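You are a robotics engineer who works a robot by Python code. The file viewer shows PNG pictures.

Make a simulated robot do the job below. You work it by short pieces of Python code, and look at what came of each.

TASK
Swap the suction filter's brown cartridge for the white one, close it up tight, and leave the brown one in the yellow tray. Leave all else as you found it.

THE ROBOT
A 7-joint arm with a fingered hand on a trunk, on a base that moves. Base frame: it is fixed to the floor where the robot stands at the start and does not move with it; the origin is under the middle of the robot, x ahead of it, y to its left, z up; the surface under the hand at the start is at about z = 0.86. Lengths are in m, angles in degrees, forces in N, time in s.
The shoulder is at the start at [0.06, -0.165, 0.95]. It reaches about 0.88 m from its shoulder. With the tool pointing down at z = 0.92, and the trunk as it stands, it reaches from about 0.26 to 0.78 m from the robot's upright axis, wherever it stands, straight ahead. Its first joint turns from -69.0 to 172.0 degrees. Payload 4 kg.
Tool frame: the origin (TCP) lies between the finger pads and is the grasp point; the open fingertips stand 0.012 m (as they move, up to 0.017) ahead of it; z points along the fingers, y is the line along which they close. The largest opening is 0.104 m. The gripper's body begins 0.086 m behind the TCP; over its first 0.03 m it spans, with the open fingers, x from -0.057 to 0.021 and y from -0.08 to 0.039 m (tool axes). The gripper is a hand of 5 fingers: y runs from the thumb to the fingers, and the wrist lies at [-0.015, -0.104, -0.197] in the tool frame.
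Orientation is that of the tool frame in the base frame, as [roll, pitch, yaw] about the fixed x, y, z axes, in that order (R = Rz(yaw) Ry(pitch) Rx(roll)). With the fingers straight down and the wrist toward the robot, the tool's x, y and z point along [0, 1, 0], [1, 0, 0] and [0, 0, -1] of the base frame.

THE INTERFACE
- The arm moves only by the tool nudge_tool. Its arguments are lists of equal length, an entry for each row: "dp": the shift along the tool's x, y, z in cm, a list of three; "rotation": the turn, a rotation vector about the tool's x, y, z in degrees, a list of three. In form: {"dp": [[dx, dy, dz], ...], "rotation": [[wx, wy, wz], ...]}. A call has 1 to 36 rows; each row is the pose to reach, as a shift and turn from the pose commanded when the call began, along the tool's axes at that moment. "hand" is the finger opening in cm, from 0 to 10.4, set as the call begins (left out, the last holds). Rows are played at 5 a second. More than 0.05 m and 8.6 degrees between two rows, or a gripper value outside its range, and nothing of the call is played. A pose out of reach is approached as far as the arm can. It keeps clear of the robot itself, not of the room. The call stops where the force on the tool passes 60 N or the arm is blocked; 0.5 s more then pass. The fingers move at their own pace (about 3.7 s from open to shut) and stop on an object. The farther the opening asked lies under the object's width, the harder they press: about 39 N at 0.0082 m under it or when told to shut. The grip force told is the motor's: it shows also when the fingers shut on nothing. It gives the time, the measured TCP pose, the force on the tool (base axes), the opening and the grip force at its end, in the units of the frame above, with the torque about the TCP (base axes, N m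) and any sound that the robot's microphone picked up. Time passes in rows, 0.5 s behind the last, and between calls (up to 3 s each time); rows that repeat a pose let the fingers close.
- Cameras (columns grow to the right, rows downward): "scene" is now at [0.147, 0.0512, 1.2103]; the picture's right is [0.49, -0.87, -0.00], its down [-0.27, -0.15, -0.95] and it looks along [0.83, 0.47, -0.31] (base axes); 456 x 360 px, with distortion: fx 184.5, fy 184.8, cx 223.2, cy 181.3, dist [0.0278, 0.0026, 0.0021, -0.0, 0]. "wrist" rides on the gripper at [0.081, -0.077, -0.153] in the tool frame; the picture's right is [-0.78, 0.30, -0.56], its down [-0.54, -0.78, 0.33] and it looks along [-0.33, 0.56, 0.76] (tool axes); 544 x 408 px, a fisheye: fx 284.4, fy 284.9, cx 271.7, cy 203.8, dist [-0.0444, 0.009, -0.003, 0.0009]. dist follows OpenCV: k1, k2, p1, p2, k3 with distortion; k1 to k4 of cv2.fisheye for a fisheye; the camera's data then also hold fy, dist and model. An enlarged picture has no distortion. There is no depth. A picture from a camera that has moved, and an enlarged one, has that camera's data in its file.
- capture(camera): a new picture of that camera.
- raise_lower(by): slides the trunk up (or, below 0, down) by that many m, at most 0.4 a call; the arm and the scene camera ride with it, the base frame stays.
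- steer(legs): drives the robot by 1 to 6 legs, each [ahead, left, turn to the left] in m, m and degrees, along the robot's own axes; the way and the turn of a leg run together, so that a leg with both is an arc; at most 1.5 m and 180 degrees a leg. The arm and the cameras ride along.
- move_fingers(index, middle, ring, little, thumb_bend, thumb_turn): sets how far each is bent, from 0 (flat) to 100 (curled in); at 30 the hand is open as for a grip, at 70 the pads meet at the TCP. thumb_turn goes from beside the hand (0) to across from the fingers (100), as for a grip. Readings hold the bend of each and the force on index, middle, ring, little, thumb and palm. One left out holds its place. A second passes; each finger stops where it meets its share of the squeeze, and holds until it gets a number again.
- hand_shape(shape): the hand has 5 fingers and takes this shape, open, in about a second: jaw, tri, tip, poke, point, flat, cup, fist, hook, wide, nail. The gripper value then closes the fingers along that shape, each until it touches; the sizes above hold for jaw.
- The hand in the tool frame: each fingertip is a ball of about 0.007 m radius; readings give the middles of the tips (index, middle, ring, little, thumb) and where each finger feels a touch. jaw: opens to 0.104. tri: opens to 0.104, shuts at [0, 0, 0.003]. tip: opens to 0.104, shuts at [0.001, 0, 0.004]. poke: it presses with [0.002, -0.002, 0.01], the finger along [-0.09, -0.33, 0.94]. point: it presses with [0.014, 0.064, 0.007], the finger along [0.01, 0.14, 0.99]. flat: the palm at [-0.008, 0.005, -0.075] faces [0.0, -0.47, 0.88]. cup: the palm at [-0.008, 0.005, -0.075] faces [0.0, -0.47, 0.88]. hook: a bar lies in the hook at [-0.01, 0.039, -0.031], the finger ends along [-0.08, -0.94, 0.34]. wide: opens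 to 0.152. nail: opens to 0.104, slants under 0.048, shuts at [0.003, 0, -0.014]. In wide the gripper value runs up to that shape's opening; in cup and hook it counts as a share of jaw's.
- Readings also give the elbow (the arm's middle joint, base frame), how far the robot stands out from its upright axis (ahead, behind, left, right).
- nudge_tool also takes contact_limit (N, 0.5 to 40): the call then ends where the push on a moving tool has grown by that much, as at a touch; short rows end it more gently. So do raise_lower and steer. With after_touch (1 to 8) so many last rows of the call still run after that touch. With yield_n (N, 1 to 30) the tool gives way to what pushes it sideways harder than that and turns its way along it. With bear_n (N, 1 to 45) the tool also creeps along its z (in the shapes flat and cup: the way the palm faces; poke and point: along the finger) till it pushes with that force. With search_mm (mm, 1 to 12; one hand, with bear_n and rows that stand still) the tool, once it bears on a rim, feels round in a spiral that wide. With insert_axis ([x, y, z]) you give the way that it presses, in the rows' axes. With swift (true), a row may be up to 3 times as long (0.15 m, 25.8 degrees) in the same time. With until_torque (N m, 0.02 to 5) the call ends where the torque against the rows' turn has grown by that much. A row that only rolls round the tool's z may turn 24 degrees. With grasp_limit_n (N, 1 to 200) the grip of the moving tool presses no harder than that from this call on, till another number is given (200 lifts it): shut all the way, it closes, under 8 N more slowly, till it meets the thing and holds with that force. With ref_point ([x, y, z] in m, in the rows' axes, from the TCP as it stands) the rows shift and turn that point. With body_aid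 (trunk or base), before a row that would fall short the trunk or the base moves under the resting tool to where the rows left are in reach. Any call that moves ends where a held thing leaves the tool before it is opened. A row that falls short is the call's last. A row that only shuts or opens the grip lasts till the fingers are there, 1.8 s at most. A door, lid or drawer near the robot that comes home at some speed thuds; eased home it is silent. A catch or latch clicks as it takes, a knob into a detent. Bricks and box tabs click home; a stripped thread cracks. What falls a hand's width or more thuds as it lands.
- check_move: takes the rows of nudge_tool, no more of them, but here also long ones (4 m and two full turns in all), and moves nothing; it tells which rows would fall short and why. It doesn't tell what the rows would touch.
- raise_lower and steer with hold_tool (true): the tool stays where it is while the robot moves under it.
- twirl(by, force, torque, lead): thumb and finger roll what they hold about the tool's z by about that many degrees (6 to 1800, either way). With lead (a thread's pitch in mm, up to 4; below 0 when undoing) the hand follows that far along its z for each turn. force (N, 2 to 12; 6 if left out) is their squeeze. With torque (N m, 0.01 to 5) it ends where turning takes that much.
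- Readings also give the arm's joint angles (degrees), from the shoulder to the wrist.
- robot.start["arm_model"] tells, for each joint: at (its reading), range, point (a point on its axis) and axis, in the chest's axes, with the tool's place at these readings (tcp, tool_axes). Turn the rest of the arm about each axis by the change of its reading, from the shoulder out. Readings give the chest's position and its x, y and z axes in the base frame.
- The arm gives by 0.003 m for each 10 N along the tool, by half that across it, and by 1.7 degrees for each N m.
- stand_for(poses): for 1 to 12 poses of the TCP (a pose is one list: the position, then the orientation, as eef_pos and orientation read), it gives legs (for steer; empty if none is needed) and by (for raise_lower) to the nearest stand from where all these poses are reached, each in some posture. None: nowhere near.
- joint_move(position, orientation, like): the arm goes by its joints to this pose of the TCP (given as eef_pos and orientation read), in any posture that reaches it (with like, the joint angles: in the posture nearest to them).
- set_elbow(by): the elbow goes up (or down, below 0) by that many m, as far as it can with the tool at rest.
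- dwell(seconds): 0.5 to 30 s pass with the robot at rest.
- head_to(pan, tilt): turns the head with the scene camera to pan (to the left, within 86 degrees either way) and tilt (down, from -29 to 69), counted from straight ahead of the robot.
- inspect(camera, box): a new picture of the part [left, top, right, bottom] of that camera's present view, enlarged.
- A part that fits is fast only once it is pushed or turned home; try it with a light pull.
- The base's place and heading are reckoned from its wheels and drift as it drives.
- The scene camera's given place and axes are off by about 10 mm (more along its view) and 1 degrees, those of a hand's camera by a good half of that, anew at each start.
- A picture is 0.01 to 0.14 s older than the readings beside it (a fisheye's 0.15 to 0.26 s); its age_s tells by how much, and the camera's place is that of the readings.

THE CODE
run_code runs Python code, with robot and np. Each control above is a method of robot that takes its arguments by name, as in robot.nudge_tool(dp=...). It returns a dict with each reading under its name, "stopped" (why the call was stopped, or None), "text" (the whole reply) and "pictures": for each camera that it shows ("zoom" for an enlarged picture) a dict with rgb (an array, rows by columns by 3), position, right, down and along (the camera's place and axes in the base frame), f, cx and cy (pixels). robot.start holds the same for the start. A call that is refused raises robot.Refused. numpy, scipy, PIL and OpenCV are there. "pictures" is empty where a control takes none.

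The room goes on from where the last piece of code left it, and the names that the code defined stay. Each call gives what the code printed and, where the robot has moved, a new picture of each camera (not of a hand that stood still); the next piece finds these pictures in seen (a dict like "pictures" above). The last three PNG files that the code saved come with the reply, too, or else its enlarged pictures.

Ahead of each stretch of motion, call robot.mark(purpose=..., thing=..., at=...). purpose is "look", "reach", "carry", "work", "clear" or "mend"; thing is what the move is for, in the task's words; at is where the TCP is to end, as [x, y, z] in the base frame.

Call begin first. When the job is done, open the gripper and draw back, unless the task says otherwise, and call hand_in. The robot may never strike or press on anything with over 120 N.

Request:
begin()

```text
The code runs in /workdir/runs/start0.
time: 0.0
eef_pos: [0.5207, 0.017, 1.0881]
orientation: [-179.9, -0.2, 90.0]
contact_force: [0.3, 0.1, -0.2]
torque: [0.0, -0.01, 0.05]
width: 0.1038
finger_force: 0.0
shape: jaw
bend: [30.0, 30.0, 30.0, 30.0, 30.0, 97.0]
finger forces: [0.1, 0.1, 0.0, 0.0, 0.1, 0.0]
fingertips: [[0.0062, 0.0579, 0.0034], [-0.0107, 0.0591, 0.0038], [-0.0278, 0.0584, -0.0003], [-0.0431, 0.0578, -0.0187], [-0.0004, -0.0588, 0.0023]]
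joint angles: [118.0, 18.7, -67.0, 84.3, -101.2, 108.8, -118.0]
elbow: [0.3462, -0.2567, 1.1087]
trunk travel left (down, up): [-0.445, 0.465]
robot x, y, heading: [-0.0014, -0.0005, -0.2]
stands out: [0.598, 0.24, 0.24, 0.334]
chest position: [0.0029, -0.0016, 0.9493]
chest axes: [[1.0, 0.0, -0.0027], [0.0, 1.0, 0.0015], [0.0027, -0.0015, 1.0]]
head pan, tilt: [29.5, 18.2]
at 0 s; pictures: scene, wrist
```

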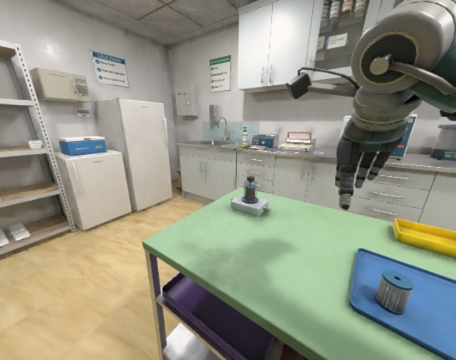

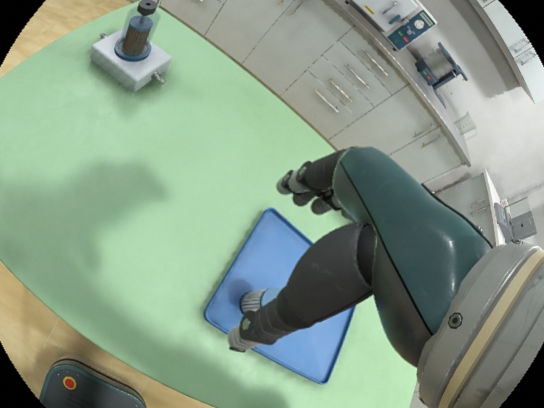

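```python
import json
print(robot.start.keys())
print(robot.start['arm_model'])
for k,v in robot.start['pictures'].items():
    print(k,{a:b for a,b in v.items() if a!='rgb'})
from PIL import Image
def save(p,name): Image.fromarray(p['rgb']).save(name)
r=robot.inspect(camera='scene',box=[215,165,285,225]); zs1=r['pictures']['zoom']; save(zs1,'a.png'); print(r['text'])
r=robot.inspect(camera='wrist',box=[80,0,190,100]); zw1=r['pictures']['zoom']; save(zw1,'b.png'); print(r['text'])
r=robot.inspect(camera='scene',box=[340,200,456,340]); zs2=r['pictures']['zoom']; save(zs2,'c.png')
```

```text
dict_keys(['stopped', 'text', 'time', 'eef_pos', 'orientation', 'contact_force', 'torque', 'width', 'finger_force', 'shape', 'bend', 'finger forces', 'fingertips', 'joint angles', 'elbow', 'trunk travel left (down, up)', 'robot x, y, heading', 'stands out', 'chest position', 'chest axes', 'head pan, tilt', 'pictures', 'arm_model'])
{'at': [117.95, 18.69, -67.02, 84.28, -101.18, 108.8, -118.04], 'range': [[-66.0, 170.0], [-23.0, 147.0], [-147.0, 147.0], [2.0, 144.0], [-164.0, 164.0], [-115.0, 115.0], [-172.0, 172.0]], 'point': [[0.0574, -0.0936, 0.0002], [0.0574, -0.1636, 0.0003], [0.1427, -0.1962, 0.0459], [0.3431, -0.2549, 0.1618], [0.3758, -0.1773, 0.2235], [0.4104, 0.0047, 0.3375], [0.4437, 0.0047, 0.2937]], 'axis': [[0.0, -1.0, 0.0015], [0.4711, -0.0013, -0.8821], [0.8356, -0.3197, 0.4468], [-0.5441, -0.3688, 0.7536], [0.1591, 0.8366, 0.5242], [-0.7026, 0.4689, -0.5352], [0.6053, -0.0015, -0.796]], 'slides': [False, False, False, False, False, False, False], 'tcp': [0.5157, 0.0194, 0.1407], 'tool_axes': [[-0.0001, 1.0, -0.002], [1.0, 0.0001, 0.0043], [0.0043, -0.002, -1.0]]}
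scene {'position': array([0.147 , 0.0512, 1.2103]), 'right': array([ 0.4925, -0.8703, -0.0026]), 'down': array([-0.2748, -0.1527, -0.9493]), 'along': array([ 0.8258,  0.4682, -0.3143]), 'f': 184.5, 'cx': 223.2, 'cy': 181.3, 'fy': 184.8, 'dist': array([ 0.0278,  0.0026,  0.0021, -0.    ,  0.    ]), 'model': 'radial', 'age_s': 0.042}
wrist {'position': array([0.4453, 0.0966, 1.2396]), 'right': array([ 0.2972, -0.7766,  0.5555]), 'down': array([-0.7777, -0.5344, -0.331 ]), 'along': array([ 0.5539, -0.3335, -0.7628]), 'f': 284.4, 'cx': 271.7, 'cy': 203.8, 'fy': 284.9, 'dist': array([-0.0444,  0.009 , -0.003 ,  0.0009]), 'model': 'fisheye', 'age_s': 0.183}
6.02 times; it has an f, cx and cy of its own
2.36 times; it has an f, cx and cy of its own
at 0 s; pictures: a.png, b.png, c.png
```

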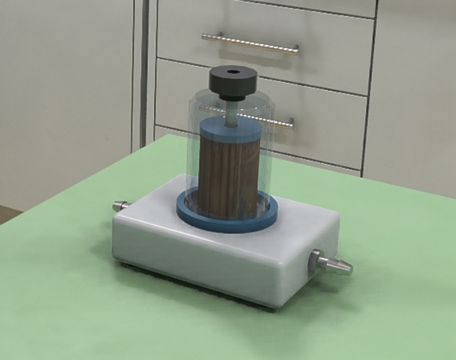

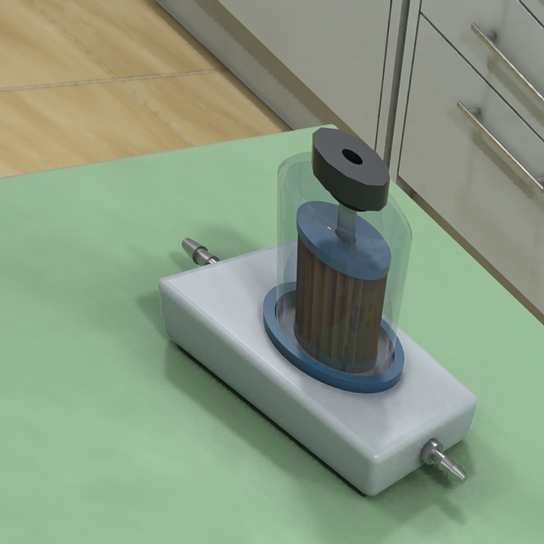

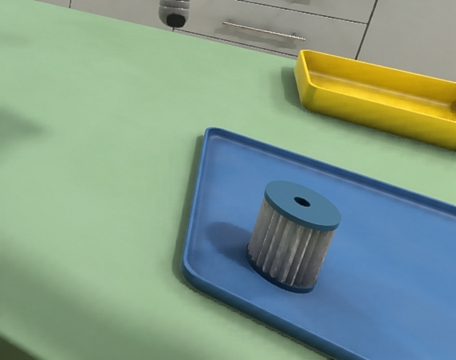

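```python
import cv2
from scipy.spatial.transform import Rotation as Rot
def ray(p,u,v):
    d=p.get('dist'); m=p.get('model')
    K=np.array([[p['f'],0,p['cx']],[0,p.get('fy',p['f']),p['cy']],[0,0,1.]])
    pt=np.array([[[u,v]]],float)
    if d is None or m is None: x,y=(u-K[0,2])/K[0,0],(v-K[1,2])/K[1,1]
    elif m=='fisheye': x,y=cv2.fisheye.undistortPoints(pt,K,np.array(d,float))[0,0]
    else: x,y=cv2.undistortPoints(pt,K,np.array(d,float))[0,0]
    w=x*np.array(p['right'])+y*np.array(p['down'])+np.array(p['along'])
    return np.array(p['position']),w/np.linalg.norm(w)
def proj(p,X):
    X=np.atleast_2d(X)-np.array(p['position'])
    c=np.stack([X@np.array(p['right']),X@np.array(p['down']),X@np.array(p['along'])],1)
    d=p.get('dist'); m=p.get('model')
    K=np.array([[p['f'],0,p['cx']],[0,p.get('fy',p['f']),p['cy']],[0,0,1.]])
    if d is None or m is None: return np.stack([K[0,0]*c[:,0]/c[:,2]+K[0,2],K[1,1]*c[:,1]/c[:,2]+K[1,2]],1)
    if m=='fisheye': return cv2.fisheye.projectPoints(c[None],np.zeros(3),np.zeros(3),K,np.array(d,float))[0][0]
    return cv2.projectPoints(c,np.zeros(3),np.zeros(3),K,np.array(d,float))[0][:,0]
def tri(*rs):
    A=np.zeros((3,3));b=np.zeros(3)
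    for o,d in rs:
        M=np.eye(3)-np.outer(d,d);A+=M;b+=M@o
    X=np.linalg.solve(A,b)
    return X,[float(np.linalg.norm(np.cross(X-o,d))) for o,d in rs]
def onz(p,u,v,z):
    o,d=ray(p,u,v); return o+d*(z-o[2])/d[2]
def info(p): print({a:b for a,b in p.items() if a!='rgb'},p['rgb'].shape)
np.set_printoptions(precision=4,suppress=True)
info(zs1);info(zw1);info(zs2)
print('nut top',tri(ray(zs1,233,72),ray(zw1,352,156)))
print('cart top',tri(ray(zs1,231,127),ray(zw1,345,237)))
print('barb R',tri(ray(zs1,351,269),ray(zw1,464,476)))
print('barb L',tri(ray(zs1,114,206),ray(zw1,184,243)))
print('corner',tri(ray(zs1,279,308),ray(zw1,370,496)))
r=robot.inspect(camera='wrist',box=[200,250,320,350]); zw2=r['pictures']['zoom']; save(zw2,'b.png')
r=robot.inspect(camera='scene',box=[232,170,268,210]); zs3=r['pictures']['zoom']; save(zs3,'a.png')
r=robot.inspect(camera='wrist',box=[115,0,175,60]); zw3=r['pictures']['zoom']; save(zw3,'c.png')
```

```text
{'position': array([0.147 , 0.0512, 1.2103]), 'right': array([ 0.4925, -0.8703, -0.0026]), 'down': array([-0.2748, -0.1527, -0.9493]), 'along': array([ 0.8258,  0.4682, -0.3143]), 'f': 1110.2, 'cx': 67.3, 'cy': 98.1, 'age_s': 0.042} (360, 456, 3)
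{'position': array([0.4453, 0.0966, 1.2396]), 'right': array([ 0.2972, -0.7766,  0.5555]), 'down': array([-0.7777, -0.5344, -0.331 ]), 'along': array([ 0.5539, -0.3335, -0.7628]), 'f': 671.3, 'cx': 754.0, 'cy': 805.3, 'age_s': 0.183} (544, 544, 3)
{'position': array([0.147 , 0.0512, 1.2103]), 'right': array([ 0.4925, -0.8703, -0.0026]), 'down': array([-0.2748, -0.1527, -0.9493]), 'along': array([ 0.8258,  0.4682, -0.3143]), 'f': 490.4, 'cx': -144.9, 'cy': -46.0, 'age_s': 0.042} (360, 456, 3)
nut top (array([0.7892, 0.2939, 1.0032]), [0.0003460028162259423, 0.0003460028162262477])
cart top (array([0.7887, 0.2934, 0.9661]), [0.00037230122191702107, 0.0003723012219169836])
barb R (array([0.7832, 0.207 , 0.8877]), [0.000230401055953629, 0.00023040105595359034])
barb L (array([0.7943, 0.3801, 0.8891]), [0.00019523154271745038, 0.00019523154271735958])
corner (array([0.7379, 0.2373, 0.8737]), [1.4243316840526127e-05, 1.4243316840614159e-05])
at 0 s; pictures: b.png, a.png, c.png
```

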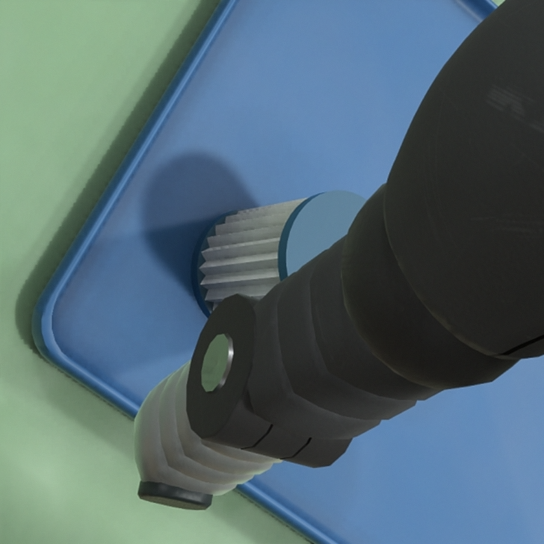

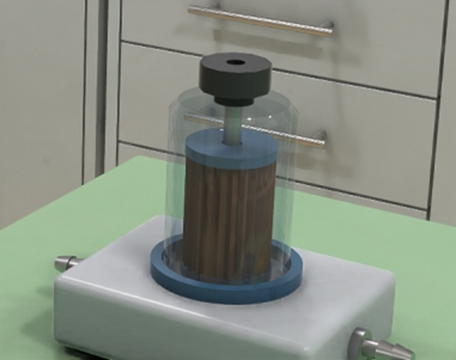

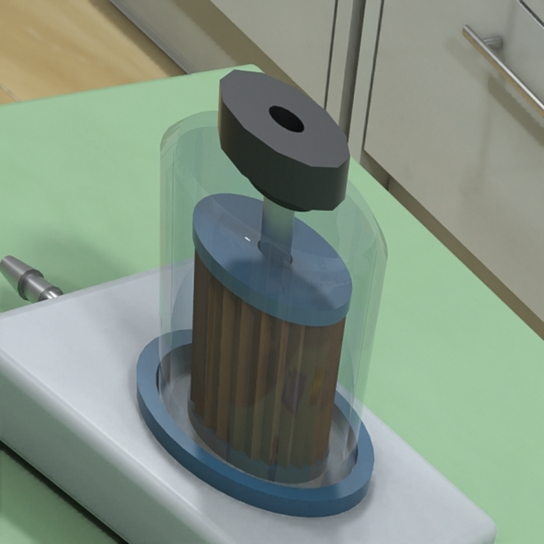

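```python
S0=robot.start['pictures']['scene']; W0=robot.start['pictures']['wrist']
for n,(u,v) in dict(tc_near=(143,242),tc_far=(241,187),edge=(300,359),faredge=(390,222),bluecorner=(350,303),bluec2=(359,248),yel=(396,238),cart=(391,305)).items(): print(n,onz(S0,u,v,0.86))
robot.mark(purpose='look',thing='suction filter and trays',at=[0.5207,0.017,1.0881])
r=robot.head_to(pan=-3,tilt=30)
print(r['text'])
```

```text
tc_near [0.4427 0.4984 0.86  ]
tc_far [1.0282 0.4379 0.86  ]
edge [0.3724 0.0443 0.86  ]
faredge [ 0.9581 -0.1726  0.86  ]
bluecorner [ 0.519  -0.0289  0.86  ]
bluec2 [ 0.7307 -0.0637  0.86  ]
yel [ 0.8457 -0.1651  0.86  ]
cart [ 0.5558 -0.097   0.86  ]
time: 1.4
eef_pos: [0.5206, 0.0169, 1.0884]
orientation: [-179.9, -0.2, 90.0]
contact_force: [-0.9, 0.9, -0.2]
torque: [0.02, 0.02, -0.02]
width: 0.1038
finger_force: 0.0
shape: jaw
bend: [30.0, 30.0, 30.0, 30.0, 30.0, 97.0]
finger forces: [0.0, 0.0, 0.1, 0.0, 0.0, 0.0]
fingertips: [[0.0062, 0.0579, 0.0034], [-0.0107, 0.0591, 0.0038], [-0.0278, 0.0584, -0.0003], [-0.0431, 0.0578, -0.0187], [-0.0004, -0.0588, 0.0023]]
joint angles: [118.0, 18.7, -67.0, 84.2, -101.1, 108.8, -118.0]
elbow: [0.3462, -0.2567, 1.1087]
trunk travel left (down, up): [-0.445, 0.465]
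robot x, y, heading: [-0.0014, -0.0005, -0.2]
stands out: [0.598, 0.24, 0.24, 0.334]
chest position: [0.0029, -0.0016, 0.9493]
chest axes: [[1.0, 0.0, -0.0027], [0.0, 1.0, 0.0015], [0.0027, -0.0015, 1.0]]
head pan, tilt: [-2.9, 30.0]
at 1 s; pictures: scene, wrist
```

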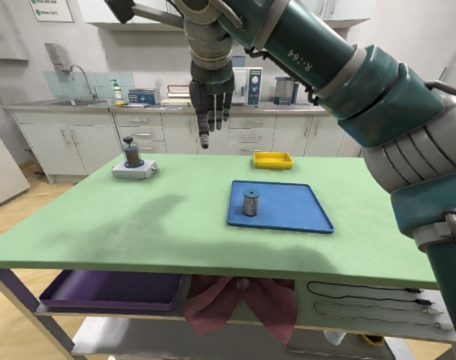

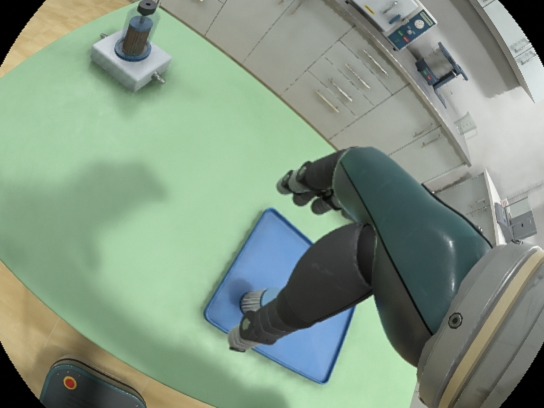

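```python
S1=seen['scene']; info(S1)
for n,(u,v) in dict(edgeL=(0,261),edgeR=(436,281),farL=(125,153),farR=(360,158),b1=(227,224),b2=(333,232),b3=(307,185),b4=(232,181),y1=(254,168),y2=(291,170),cart=(250,213)).items(): print(n,onz(S1,u,v,0.86))
def zoom(cam,box,name=None):
    p=robot.inspect(camera=cam,box=box)['pictures']['zoom']
    if name: save(p,name)
    return p
z1=zoom('scene',[220,170,290,230],'a.png')
z2=zoom('scene',[238,135,308,190],'b.png')
z3=zoom('scene',[100,130,170,188],'c.png')
```

```text
{'position': array([ 0.1566, -0.0071,  1.1885]), 'right': array([-0.0506, -0.9987, -0.0014]), 'down': array([-0.5014,  0.0266, -0.8648]), 'along': array([ 0.8637, -0.043 , -0.5021]), 'f': 184.5, 'cx': 223.2, 'cy': 181.3, 'fy': 184.8, 'dist': array([ 0.0278,  0.0026,  0.0021, -0.    ,  0.    ]), 'model': 'radial', 'age_s': 0.049} (360, 456, 3)
edgeL [0.4328 0.4238 0.86  ]
edgeR [ 0.3481 -0.3987  0.86  ]
farL [1.0164 0.42   0.86  ]
farR [ 0.8968 -0.6524  0.86  ]
b1 [ 0.5065 -0.034   0.86  ]
b2 [ 0.4683 -0.2848  0.86  ]
b3 [ 0.682  -0.3191  0.86  ]
b4 [ 0.7221 -0.0666  0.86  ]
y1 [ 0.822 -0.165  0.86 ]
y2 [ 0.7964 -0.3068  0.86  ]
cart [ 0.5459 -0.0997  0.86  ]
at 1 s; pictures: a.png, b.png, c.png
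```

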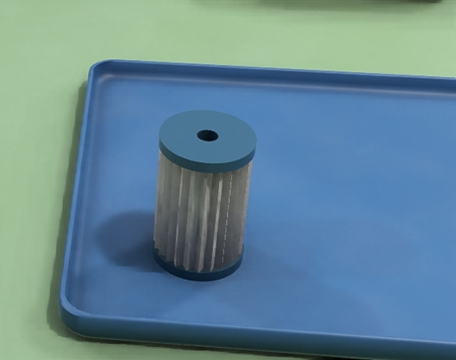

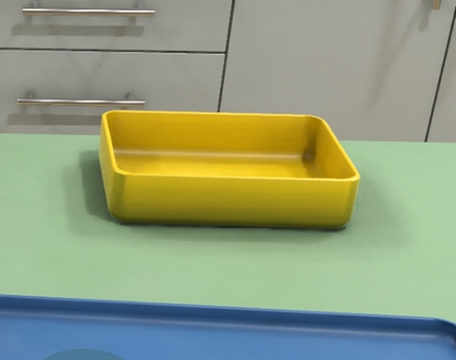

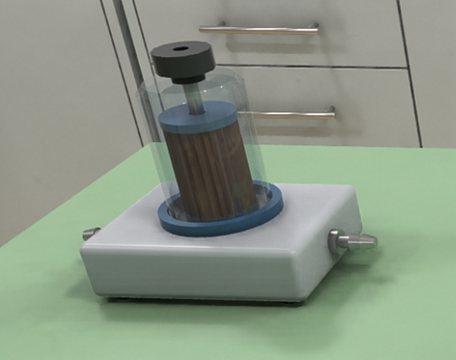

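```python
print('nut',tri(ray(zs1,233,72),ray(zw1,352,156),ray(z3,181,48)))
print('white top',tri(ray(zs2,302,202),ray(z1,207,135)))
print('blue corner',tri(ray(z1,66,312),ray(zw2,38,335)))
for z in (0.86,0.87):
    print(z,'cart front bottom',onz(z1,197,281,z+0.003), 'top',onz(z1,207,135,z+0.063))
    print('yellow bottom',onz(z2,113,223,z),onz(z2,350,229,z),'rim',[onz(z2,u,v,z+0.033) for u,v in [(114,174),(360,180),(322,116),(102,111)]])
AM=robot.start['arm_model']
def fk(q):
    R=np.eye(3);t=np.zeros(3);pts=[]
    for i in range(7):
        a=np.array(AM['axis'][i]);p=np.array(AM['point'][i])
        pts.append(R@p+t)
        Ri=Rot.from_rotvec(a/np.linalg.norm(a)*np.radians(q[i]-AM['at'][i])).as_matrix()
        t=t+R@(p-Ri@p);R=R@Ri
    return R@np.array(AM['tcp'])+t, R@np.array(AM['tool_axes']).T,pts
from scipy.optimize import least_squares
rng=np.array(AM['range'])
def ik(P,R,q0=None):
    q0=np.array(AM['at']) if q0 is None else np.array(q0)
    mid=rng.mean(1);half=(rng[:,1]-rng[:,0])/2
    def f(q):
        p,r,_=fk(q)
        return np.r_[(p-P)*100,Rot.from_matrix(r@R.T).as_rotvec()*20,0.1*((q-mid)/half)**3]
    s=least_squares(f,np.clip(q0,rng[:,0]+1,rng[:,1]-1),bounds=(rng[:,0],rng[:,1]))
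    return s.x,np.linalg.norm(s.fun[:6])
def Rd(yaw): return Rot.from_euler('xyz',[180,0,yaw],degrees=True).as_matrix()
poses=[[0.79,0.293,1.0,180,0,120],[0.79,0.293,1.12,180,0,120],[0.555,-0.1,0.91,180,0,90],[0.85,-0.23,0.91,180,0,80],[0.85,-0.23,1.0,180,0,80],[0.68,0.15,0.875,180,0,120]]
print(robot.stand_for(poses=poses))
for base in ([0.10,0.2,1.15],[0.12,0.2,1.2],[0.12,0.2,1.28]):
    print(base)
    for p in poses:
        q,e=ik(np.array(p[:3])-base,Rd(p[5]));print(p,q.round(0),round(e,3),fk(q)[2][3]+base)
```

```text
nut (array([0.7939, 0.293 , 1.0007]), [0.0024933273684182283, 0.003529847226517388, 0.00592948217192565])
white top (array([ 0.6182, -0.1156,  0.8791]), [0.0005345771034553322, 0.0005345771034551959])
blue corner (array([ 0.4956, -0.0333,  0.8751]), [0.002477443395144621, 0.002477443395144593])
0.86 cart front bottom [ 0.5269 -0.0955  0.863 ] top [ 0.5519 -0.1     0.923 ]
yellow bottom [ 0.8117 -0.1679  0.86  ] [ 0.796  -0.3092  0.86  ] rim [array([ 0.8108, -0.1655,  0.893 ]), array([ 0.7945, -0.3085,  0.893 ]), array([ 0.8963, -0.3219,  0.893 ]), array([ 0.9132, -0.1781,  0.893 ])]
0.87 cart front bottom [ 0.5155 -0.0928  0.873 ] top [ 0.537  -0.0965  0.933 ]
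yellow bottom [ 0.7917 -0.163   0.87  ] [ 0.7765 -0.3     0.87  ] rim [array([ 0.7887, -0.1601,  0.903 ]), array([ 0.7729, -0.2983,  0.903 ]), array([ 0.8713, -0.3112,  0.903 ]), array([ 0.8876, -0.1724,  0.903 ])]
{'stopped': None, 'text': 'legs: [[0.075, 0.0, 0.0], [0.0, 0.0, 60.0]]\nby: 0.3', 'legs': [[0.075, 0.0, 0.0], [0.0, 0.0, 60.0]], 'by': 0.3, 'pictures': {}}
[0.1, 0.2, 1.15]
[0.79, 0.293, 1.0, 180, 0, 120] [  97.   11.  -94.   63.  -98.   56. -154.] 0.001 [ 0.4923 -0.0103  1.1912]
[0.79, 0.293, 1.12, 180, 0, 120] [ 106.    8.  -88.   54.  -91.   67. -161.] 0.001 [0.4834 0.0095 1.2453]
[0.555, -0.1, 0.91, 180, 0, 90] [  53.   87.  -61.  127. -123.   58. -132.] 0.0 [ 0.1919 -0.3022  1.1372]
[0.85, -0.23, 0.91, 180, 0, 80] [  88.   42.  -96.   37.  -90.   47. -172.] 0.476 [ 0.4249 -0.1741  1.1376]
[0.85, -0.23, 1.0, 180, 0, 80] [  97.   42.  -97.   38.  -90.   55. -172.] 0.6 [ 0.4221 -0.176   1.1798]
[0.68, 0.15, 0.875, 180, 0, 120] [  88.   42. -101.  101. -118.   48. -139.] 0.0 [ 0.423  -0.1765  1.1376]
[0.12, 0.2, 1.2]
[0.79, 0.293, 1.0, 180, 0, 120] [  94.   14.  -98.   70. -103.   52. -147.] 0.0 [ 0.5116 -0.0251  1.2236]
[0.79, 0.293, 1.12, 180, 0, 120] [ 103.   13.  -92.   66.  -94.   63. -153.] 0.001 [ 0.5047 -0.0178  1.2778]
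[0.555, -0.1, 0.91, 180, 0, 90] [  34.   88.  -52.  128. -133.   51. -125.] 0.0 [ 0.2027 -0.303   1.1851]
[0.85, -0.23, 0.91, 180, 0, 80] [  80.   45.  -89.   41.  -96.   44. -171.] 0.001 [ 0.4302 -0.1879  1.1572]
[0.85, -0.23, 1.0, 180, 0, 80] [  89.   47.  -89.   45.  -97.   53. -170.] 0.001 [ 0.4252 -0.1973  1.1981]
[0.68, 0.15, 0.875, 180, 0, 120] [  81.   43. -101.  103. -127.   46. -134.] 0.0 [ 0.437  -0.1799  1.1569]
[0.12, 0.2, 1.28]
[0.79, 0.293, 1.0, 180, 0, 120] [  88.   13. -102.   68. -108.   45. -144.] 0.0 [ 0.5132 -0.0187  1.2643]
[0.79, 0.293, 1.12, 180, 0, 120] [  97.   14.  -96.   70. -100.   56. -149.] 0.0 [ 0.5098 -0.025   1.3221]
[0.555, -0.1, 0.91, 180, 0, 90] [  20.   81.  -50.  122. -147.   46. -121.] 0.001 [ 0.2129 -0.2973  1.2217]
[0.85, -0.23, 0.91, 180, 0, 80] [  74.   40.  -95.   34.  -90.   34. -172.] 0.537 [ 0.4397 -0.1675  1.205 ]
[0.85, -0.23, 1.0, 180, 0, 80] [  81.   45.  -89.   42.  -96.   45. -170.] 0.001 [ 0.4291 -0.1899  1.242 ]
[0.68, 0.15, 0.875, 180, 0, 120] [  71.   40. -101.   96. -136.   40. -132.] 0.0 [ 0.4358 -0.1663  1.1897]
at 1 s; pictures: scene, wrist
```

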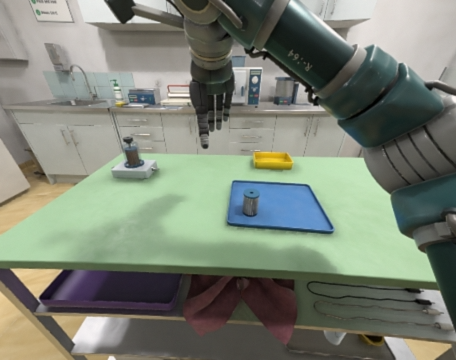

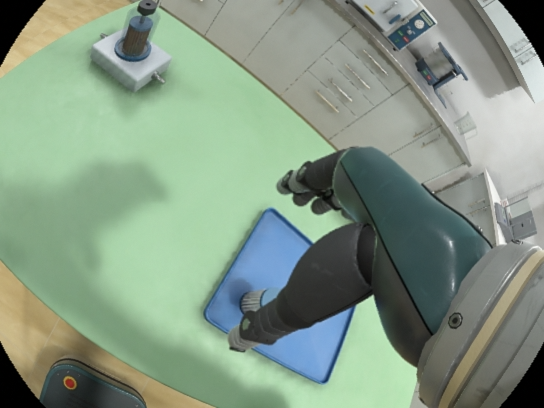

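```python
for z in (0.2,0.3): print([onz(W0,u,v,z).round(3) for u,v in [(40,400),(47,372),(60,360),(75,360),(110,377),(140,395),(146,405)]])
def ev(base,h,poses):
    Rb=Rot.from_euler('z',h,degrees=True).as_matrix()
    print(base,h)
    for p in poses:
        q,e=ik(Rb.T@(np.array(p[:3])-base),Rd(p[3]-h));print('  ',p,q.round(0),round(e,3),(Rb@fk(q)[2][3]+base).round(2))
ps=[[0.79,0.293,1.0,y] for y in (60,90,120,150,180)]+[[0.555,-0.1,0.91,y] for y in (60,90,120)]+[[0.85,-0.23,0.92,y] for y in (60,90,120)]
ev([0.11,0.15,1.17],-6,ps)
ev([0.07,0.12,1.17],30,ps)
zb=zoom('wrist',[0,300,200,408],'a.png')
```

```text
[array([-0.027,  0.185,  0.2  ]), array([0.099, 0.191, 0.2  ]), array([0.171, 0.162, 0.2  ]), array([0.203, 0.112, 0.2  ]), array([ 0.209, -0.024,  0.2  ]), array([ 0.192, -0.147,  0.2  ]), array([ 0.161, -0.181,  0.2  ])]
[array([0.018, 0.176, 0.3  ]), array([0.132, 0.182, 0.3  ]), array([0.198, 0.155, 0.3  ]), array([0.226, 0.111, 0.3  ]), array([ 0.232, -0.012,  0.3  ]), array([ 0.216, -0.124,  0.3  ]), array([ 0.188, -0.154,  0.3  ])]
[0.11, 0.15, 1.17] -6
   [0.79, 0.293, 1.0, 60] [  93.  -23.  -90.   33. -123.   85.  -99.] 0.11 [0.47 0.1  1.19]
   [0.79, 0.293, 1.0, 90] [  97.  -10.  -98.   51. -111.   67. -118.] 0.001 [0.49 0.03 1.21]
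   [0.79, 0.293, 1.0, 120] [  95.   -4.  -94.   52.  -98.   55. -154.] 0.001 [ 0.49 -0.01  1.2 ]
   [0.79, 0.293, 1.0, 150] [  97.    1.  -99.   63.  -90.   44. -172.] 4.887 [ 0.49 -0.04  1.21]
   [0.79, 0.293, 1.0, 180] [ 112.    1. -125.   79.  -90.   14. -172.] 12.294 [ 0.47 -0.04  1.29]
   [0.555, -0.1, 0.91, 60] [  86.   63.  -98.  130. -136.   84.  -84.] 0.001 [ 0.29 -0.33  1.16]
   [0.555, -0.1, 0.91, 90] [  71.   73.  -82.  129. -132.   64. -121.] 0.001 [ 0.23 -0.35  1.13]
   [0.555, -0.1, 0.91, 120] [  76.   76.  -87.  121. -106.   47. -167.] 0.001 [ 0.21 -0.35  1.15]
   [0.85, -0.23, 0.92, 60] [  88.   31.  -98.   43. -111.   54. -134.] 0.0 [ 0.43 -0.21  1.16]
   [0.85, -0.23, 0.92, 90] [  88.   36.  -99.   45.  -90.   44. -172.] 1.237 [ 0.42 -0.23  1.16]
   [0.85, -0.23, 0.92, 120] [ 100.   40. -124.   64.  -90.   24. -172.] 8.38 [ 0.39 -0.25  1.21]
[0.07, 0.12, 1.17] 30
   [0.79, 0.293, 1.0, 60] [ 102.   25. -109.   61. -110.   87.  -83.] 0.0 [0.53 0.06 1.23]
   [0.79, 0.293, 1.0, 90] [  99.   35. -102.   73. -116.   73. -107.] 0.0 [ 0.54 -0.01  1.21]
   [0.79, 0.293, 1.0, 120] [  96.   42.  -96.   74. -107.   59. -142.] 0.0 [ 0.54 -0.04  1.2 ]
   [0.79, 0.293, 1.0, 150] [ 100.   44. -103.   74.  -90.   48. -172.] 2.956 [ 0.53 -0.06  1.21]
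   [0.79, 0.293, 1.0, 180] [ 122.   39. -143.   89.  -90.   17. -172.] 10.705 [ 0.51 -0.05  1.3 ]
   [0.555, -0.1, 0.91, 60] [  28.  113.  -57.  138. -136.   67.  -67.] 0.001 [ 0.32 -0.29  1.28]
   [0.555, -0.1, 0.91, 90] [  57.  119.  -83.  136. -136.   45. -106.] 0.001 [ 0.25 -0.32  1.25]
   [0.555, -0.1, 0.91, 120] [  21.  127.  -66.  128. -124.    4. -132.] 0.0 [ 0.29 -0.27  1.35]
   [0.85, -0.23, 0.92, 60] [  76.   79.  -83.   62. -118.   58. -128.] 0.0 [ 0.44 -0.24  1.15]
   [0.85, -0.23, 0.92, 90] [  86.   82.  -96.   57.  -90.   44. -172.] 0.317 [ 0.43 -0.25  1.16]
   [0.85, -0.23, 0.92, 120] [ 129.   85. -147.   72.  -99.   32. -172.] 7.925 [ 0.41 -0.26  1.18]
at 1 s; pictures: a.png
```

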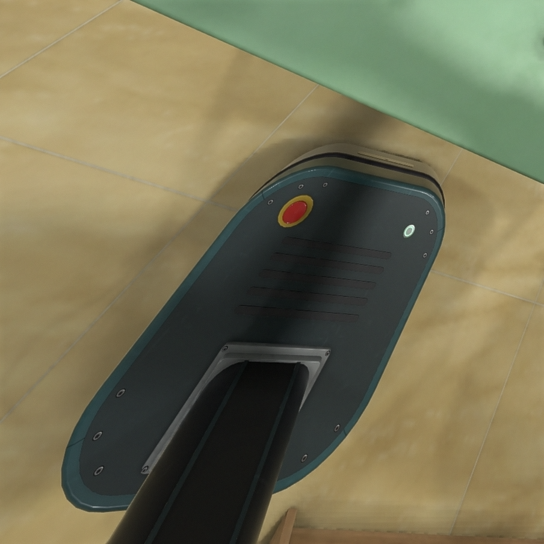

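```python
def brief(r):
    print({k:r.get(k) for k in ['stopped','time','eef_pos','orientation','contact_force','torque','width','finger_force','finger forces','joint angles']})
robot.mark(purpose='reach',thing="suction filter's nut",at=[0.55,0.345,1.088])
r=robot.steer(legs=[[0.095,0.137,20]]); print(r['text'])
```

```text
time: 3.3
eef_pos: [0.5523, 0.3366, 1.087]
orientation: [-179.8, -0.1, 109.8]
contact_force: [-0.8, -0.5, 0.3]
torque: [0.04, 0.04, -0.02]
width: 0.1038
finger_force: 0.1
shape: jaw
bend: [30.0, 30.0, 30.0, 30.0, 30.0, 97.0]
finger forces: [0.1, 0.1, 0.1, 0.0, 0.0, 0.1]
fingertips: [[0.0062, 0.0579, 0.0034], [-0.0107, 0.0591, 0.0038], [-0.0278, 0.0584, -0.0003], [-0.0431, 0.0578, -0.0187], [-0.0004, -0.0588, 0.0023]]
joint angles: [118.0, 18.7, -67.0, 84.2, -101.1, 108.8, -118.1]
elbow: [0.4827, 0.0199, 1.1082]
trunk travel left (down, up): [-0.445, 0.465]
robot x, y, heading: [0.0704, 0.1462, 19.7]
stands out: [0.598, 0.24, 0.24, 0.334]
chest position: [0.0712, 0.1442, 0.9492]
chest axes: [[0.9417, 0.3364, -0.0028], [-0.3364, 0.9417, 0.0013], [0.0031, -0.0003, 1.0]]
head pan, tilt: [-2.9, 30.0]
at 3 s; pictures: scene, wrist
```

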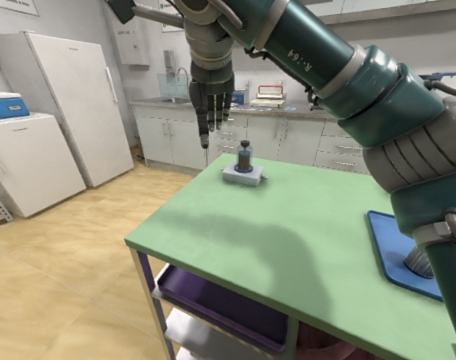

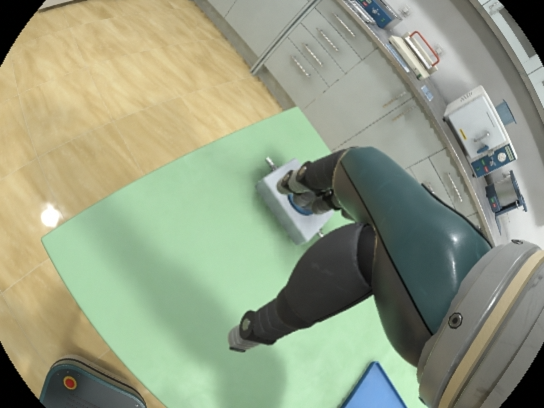

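```python
S2=seen['scene'];W2=seen['wrist']
z4=zoom('scene',[212,132,282,190],'a.png')
r=robot.raise_lower(by=0.2,hold_tool=True); print(r['text'])
S3=robot.capture(camera='scene')['pictures']['scene']
def zoomat(cam,X,half,name=None,pic=None):
    p=pic or robot.capture(camera=cam)['pictures'][cam]
    u,v=proj(p,X)[0]; H,W=p['rgb'].shape[:2]
    hv=half*(0.8 if cam=='scene' else 1)
    return zoom(cam,[int(max(0,u-half)),int(max(0,v-hv)),int(min(W,u+half)),int(min(H,v+hv))],name)
z5=zoomat('scene',[0.79,0.293,0.935],36,'b.png',S3)
```

```text
time: 6.9
eef_pos: [0.5525, 0.3366, 1.0866]
orientation: [-179.9, -0.1, 109.8]
contact_force: [0.7, -0.1, -0.4]
torque: [-0.02, 0.02, 0.03]
width: 0.1038
finger_force: 0.0
shape: jaw
bend: [30.0, 30.0, 30.0, 30.0, 30.0, 97.0]
finger forces: [0.0, 0.0, 0.1, 0.0, 0.0, 0.0]
fingertips: [[0.0062, 0.0579, 0.0034], [-0.0107, 0.0591, 0.0038], [-0.0278, 0.0584, -0.0003], [-0.0431, 0.0578, -0.0187], [-0.0004, -0.0588, 0.0023]]
joint angles: [99.0, 27.2, -76.0, 109.3, -113.4, 98.2, -102.7]
elbow: [0.5152, -0.0151, 1.2004]
trunk travel left (down, up): [-0.645, 0.265]
robot x, y, heading: [0.0706, 0.1465, 19.7]
stands out: [0.598, 0.24, 0.24, 0.373]
chest position: [0.0725, 0.1439, 1.1496]
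chest axes: [[0.9417, 0.3365, -0.0028], [-0.3365, 0.9417, 0.0017], [0.0032, -0.0006, 1.0]]
head pan, tilt: [-2.9, 30.0]
at 7 s; pictures: scene, wrist, a.png, b.png
```

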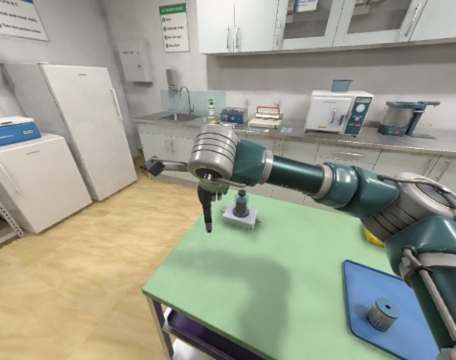

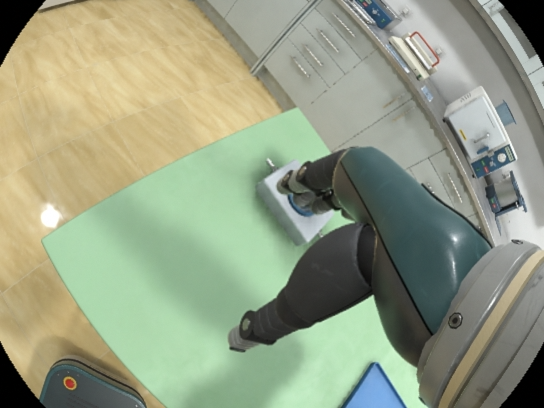

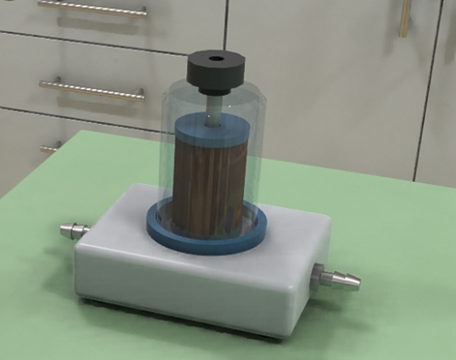

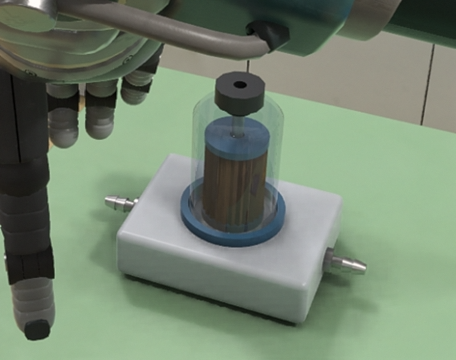

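```python
print('nut',tri(ray(z4,216.5,58.5),ray(z5,240,84.5)))
print('barbR',tri(ray(z4,359,282),ray(z5,366,268)))
print('barbL',tri(ray(z4,61,230),ray(z5,105,201)))
print('nut all',tri(ray(z4,216.5,58.5),ray(z5,240,84.5),ray(zs1,233,72),ray(zw1,352,156),ray(z3,181,48)))
zw4=zoom('wrist',[245,140,345,250],'a.png')
z6=zoomat('scene',[0.55,-0.1,0.89],45,'b.png',S3)
last=r
```

```text
nut (array([0.8155, 0.2948, 0.9928]), [0.00031934785003549847, 0.0003193478500353975])
barbR (array([0.803 , 0.2039, 0.876 ]), [0.00015278968396171015, 0.00015278968396164534])
barbL (array([0.8228, 0.3866, 0.8732]), [0.0005134910103030147, 0.0005134910103028658])
nut all (array([0.7967, 0.293 , 1.0005]), [0.0023134248843430624, 0.0040685363056035045, 0.003224053154457809, 0.0048619386671573915, 0.005016426622419647])
at 7 s; pictures: a.png, b.png
```

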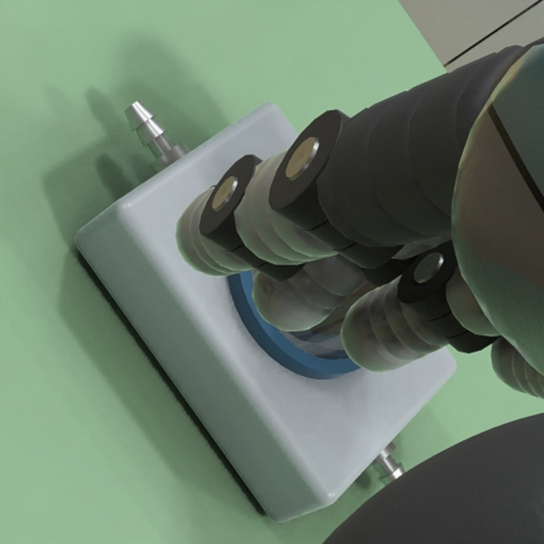

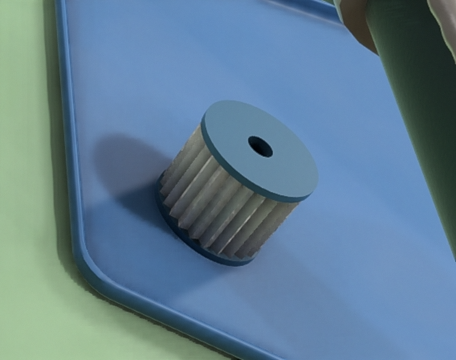

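```python
from scipy.spatial.transform import Slerp
def pose(r=None):
    r=r or last
    return np.array(r['eef_pos'],float),Rot.from_euler('xyz',r['orientation'],degrees=True).as_matrix()
def rows(way,R1=None,v=0.2,rnd=0.03,start=None):
    P0,R0=start or pose()
    R1=R0 if R1 is None else R1
    pts=[P0]+[np.array(w,float) for w in way]
    path=[pts[0]]
    for i in range(1,len(pts)-1):
        a,b,c=pts[i-1:i+2]
        la,lc=np.linalg.norm(b-a),np.linalg.norm(c-b)
        s=b+(a-b)/la*min(rnd,la/2); e=b+(c-b)/lc*min(rnd,lc/2)
        for t in np.linspace(0,1,12): path.append((1-t)**2*s+2*t*(1-t)*b+t*t*e)
    path.append(pts[-1]);path=np.array(path)
    s=np.r_[0,np.cumsum(np.linalg.norm(np.diff(path,axis=0),axis=1))];L=s[-1]
    rv=Rot.from_matrix(R0.T@R1).as_rotvec(degrees=True)
    n=int(min(36,max(2,np.ceil(1.5*L/(v*0.2)),np.ceil(1.55*np.linalg.norm(rv)/8))))
    t=np.arange(1,n+1)/n; u=3*t**2-2*t**3
    P=np.stack([np.interp(u*L,s,path[:,k]) for k in range(3)],1)
    return ((P-P0)@R0*100).tolist(),(u[:,None]*rv).tolist()
def go(way,R1=None,v=0.2,rnd=0.03,start=None,hold=0,**kw):
    global last
    dp,ro=rows(way,R1,v,rnd,start)
    dp+= [dp[-1]]*hold; ro+=[ro[-1]]*hold
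    last=robot.nudge_tool(dp=dp,rotation=ro,**kw); brief(last); return last
dp,ro=rows([[0.797,0.293,1.055]],Rd(95)); print(robot.check_move(dp=dp,rotation=ro)['text'])
robot.mark(purpose='reach',thing="suction filter's nut",at=[0.797,0.293,1.055])
last=robot.hand_shape(shape='tip'); print(last['text'])
r=go([[0.797,0.293,1.055]],Rd(95),hand=6.0); print(r['text'])
W5=robot.capture(camera='wrist')['pictures']['wrist']
zw5=zoomat('wrist',[0.797,0.293,0.96],70,'a.png',W5); r5=r
z7=zoomat('scene',[0.797,0.293,0.98],45,'b.png')
```

```text
every row is in reach
fingertips at the last pose, as now bent (base frame): [[0.854, 0.303, 1.054], [0.856, 0.286, 1.053], [0.858, 0.269, 1.057], [0.857, 0.254, 1.076], [0.738, 0.287, 1.055]]
time: 7.8
eef_pos: [0.5525, 0.3365, 1.0872]
orientation: [-179.9, -0.1, 109.7]
contact_force: [-0.2, 0.3, -0.5]
torque: [0.0, 0.0, -0.01]
width: 0.0976
finger_force: 0.0
shape: tip
bend: [31.0, 90.0, 92.0, 92.0, 30.0, 97.0]
finger forces: [0.1, 0.0, 0.0, 0.0, 0.1, 0.1]
fingertips: [[-0.0005, 0.0581, 0.0015], [-0.0091, -0.0034, -0.0432], [-0.025, -0.0073, -0.05], [-0.0364, -0.0085, -0.0556], [-0.0004, -0.0588, 0.0023]]
joint angles: [99.0, 27.2, -76.0, 109.3, -113.4, 98.2, -102.7]
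elbow: [0.5152, -0.0151, 1.2004]
trunk travel left (down, up): [-0.645, 0.265]
robot x, y, heading: [0.0706, 0.1466, 19.7]
stands out: [0.589, 0.24, 0.24, 0.373]
chest position: [0.0725, 0.1439, 1.1495]
chest axes: [[0.9417, 0.3365, -0.0028], [-0.3365, 0.9417, 0.0017], [0.0032, -0.0007, 1.0]]
head pan, tilt: [-2.9, 30.0]
{'stopped': None, 'time': 11.4, 'eef_pos': [0.7958, 0.2937, 1.0551], 'orientation': [-179.8, -0.2, 95.0], 'contact_force': [-0.3, 0.0, 0.2], 'torque': [0.0, 0.04, -0.01], 'width': 0.0604, 'finger_force': 0.1, 'finger forces': [0.0, 0.0, 0.1, 0.0, 0.1, 0.0], 'joint angles': [95.9, 23.4, -81.0, 64.1, -120.4, 80.9, -125.1]}
time: 11.4
eef_pos: [0.7958, 0.2937, 1.0551]
orientation: [-179.8, -0.2, 95.0]
contact_force: [-0.3, 0.0, 0.2]
torque: [0.0, 0.04, -0.01]
width: 0.0604
finger_force: 0.1
shape: tip
bend: [46.0, 93.0, 95.0, 96.0, 47.0, 100.0]
finger forces: [0.0, 0.0, 0.1, 0.0, 0.1, 0.0]
fingertips: [[0.0002, 0.037, 0.0036], [-0.0089, -0.0041, -0.0482], [-0.0252, -0.0076, -0.0551], [-0.0358, -0.0076, -0.061], [-0.0001, -0.0377, 0.0036]]
joint angles: [95.9, 23.4, -81.0, 64.1, -120.4, 80.9, -125.1]
elbow: [0.5191, 0.0038, 1.1864]
joints allow a turn about the tool's z of: [60.0, -30.0]
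trunk travel left (down, up): [-0.645, 0.265]
robot x, y, heading: [0.0706, 0.1465, 19.7]
stands out: [0.792, 0.24, 0.24, 0.358]
chest position: [0.0723, 0.1445, 1.15]
chest axes: [[0.9417, 0.3365, -0.0035], [-0.3365, 0.9417, 0.002], [0.0039, -0.0007, 1.0]]
head pan, tilt: [-2.9, 30.0]
at 11 s; pictures: scene, wrist, a.png, b.png
```

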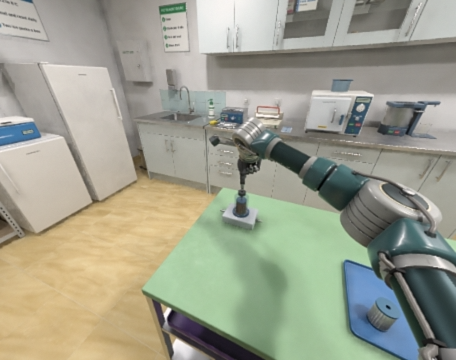

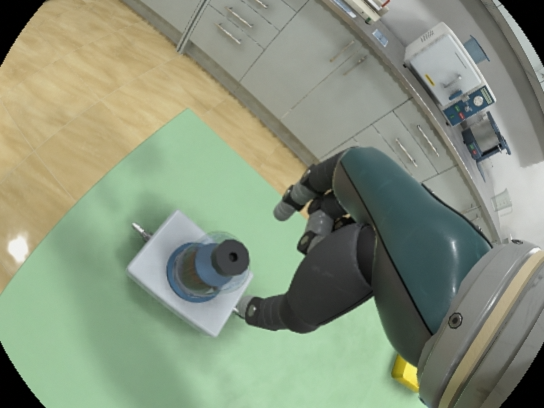

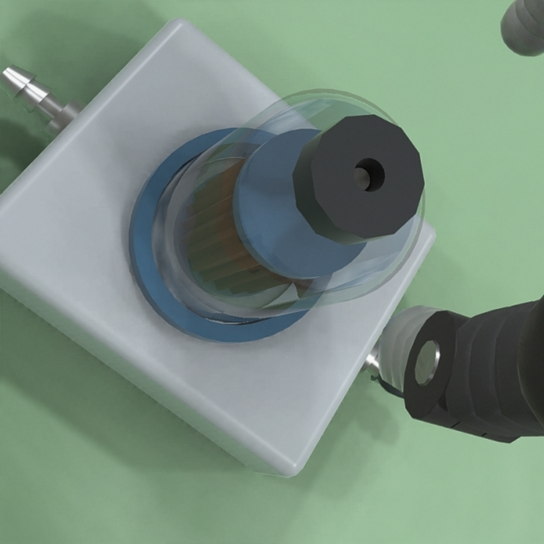

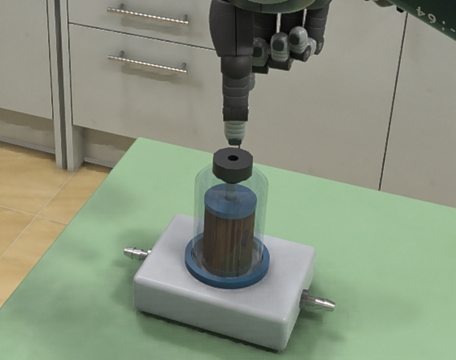

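```python
def tips(r=None):
    r=r or last
    P,R=pose(r); return np.array(r['fingertips'])@R.T+P
def circ(C,rad,n=48,R=np.eye(3)):
    a=np.linspace(0,2*np.pi,n,endpoint=False)
    return np.array(C)+np.stack([np.cos(a),np.sin(a),0*a],1)@R.T*rad
def sph(p,C,rad):
    d=np.array(C)-p['position'];d/=np.linalg.norm(d);a=np.cross(d,[0.3,0.2,1]);a/=np.linalg.norm(a)
    return circ(C,rad,R=np.stack([a,np.cross(d,a),d],1))
def over(p,curves,name,sc=2):
    im=cv2.resize(p['rgb'],None,fx=sc,fy=sc,interpolation=cv2.INTER_CUBIC).copy()
    for c in curves:
        for u,v in proj(p,c):
            if abs(u)<5000 and abs(v)<5000: cv2.circle(im,(int(round((u+.5)*sc-.5)),int(round((v+.5)*sc-.5))),1,(255,0,0),-1)
    Image.fromarray(im).save(name)
T=tips()
print('nut',tri(ray(zw5,369,175),ray(z7,233,158)), tri(ray(zw5,369,175),ray(zw1,352,156)))
zw6=zoom('wrist',[205,180,325,335]); over(zw6,[sph(zw6,t,0.007) for t in T],'a.png')
z8=zoomat('scene',[0.797,0.293,1.04],30); over(z8,[sph(z8,t,0.007) for t in T],'b.png')
print(zw6['rgb'].shape,z8['rgb'].shape)
```

```text
nut (array([0.8073, 0.2951, 0.9966]), [0.002086628624985931, 0.0020866286249859394]) (array([0.8033, 0.2994, 0.9965]), [0.0031385971979955673, 0.0031385971979955717])
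(544, 544, 3) (360, 456, 3)
at 11 s; pictures: a.png, b.png
```

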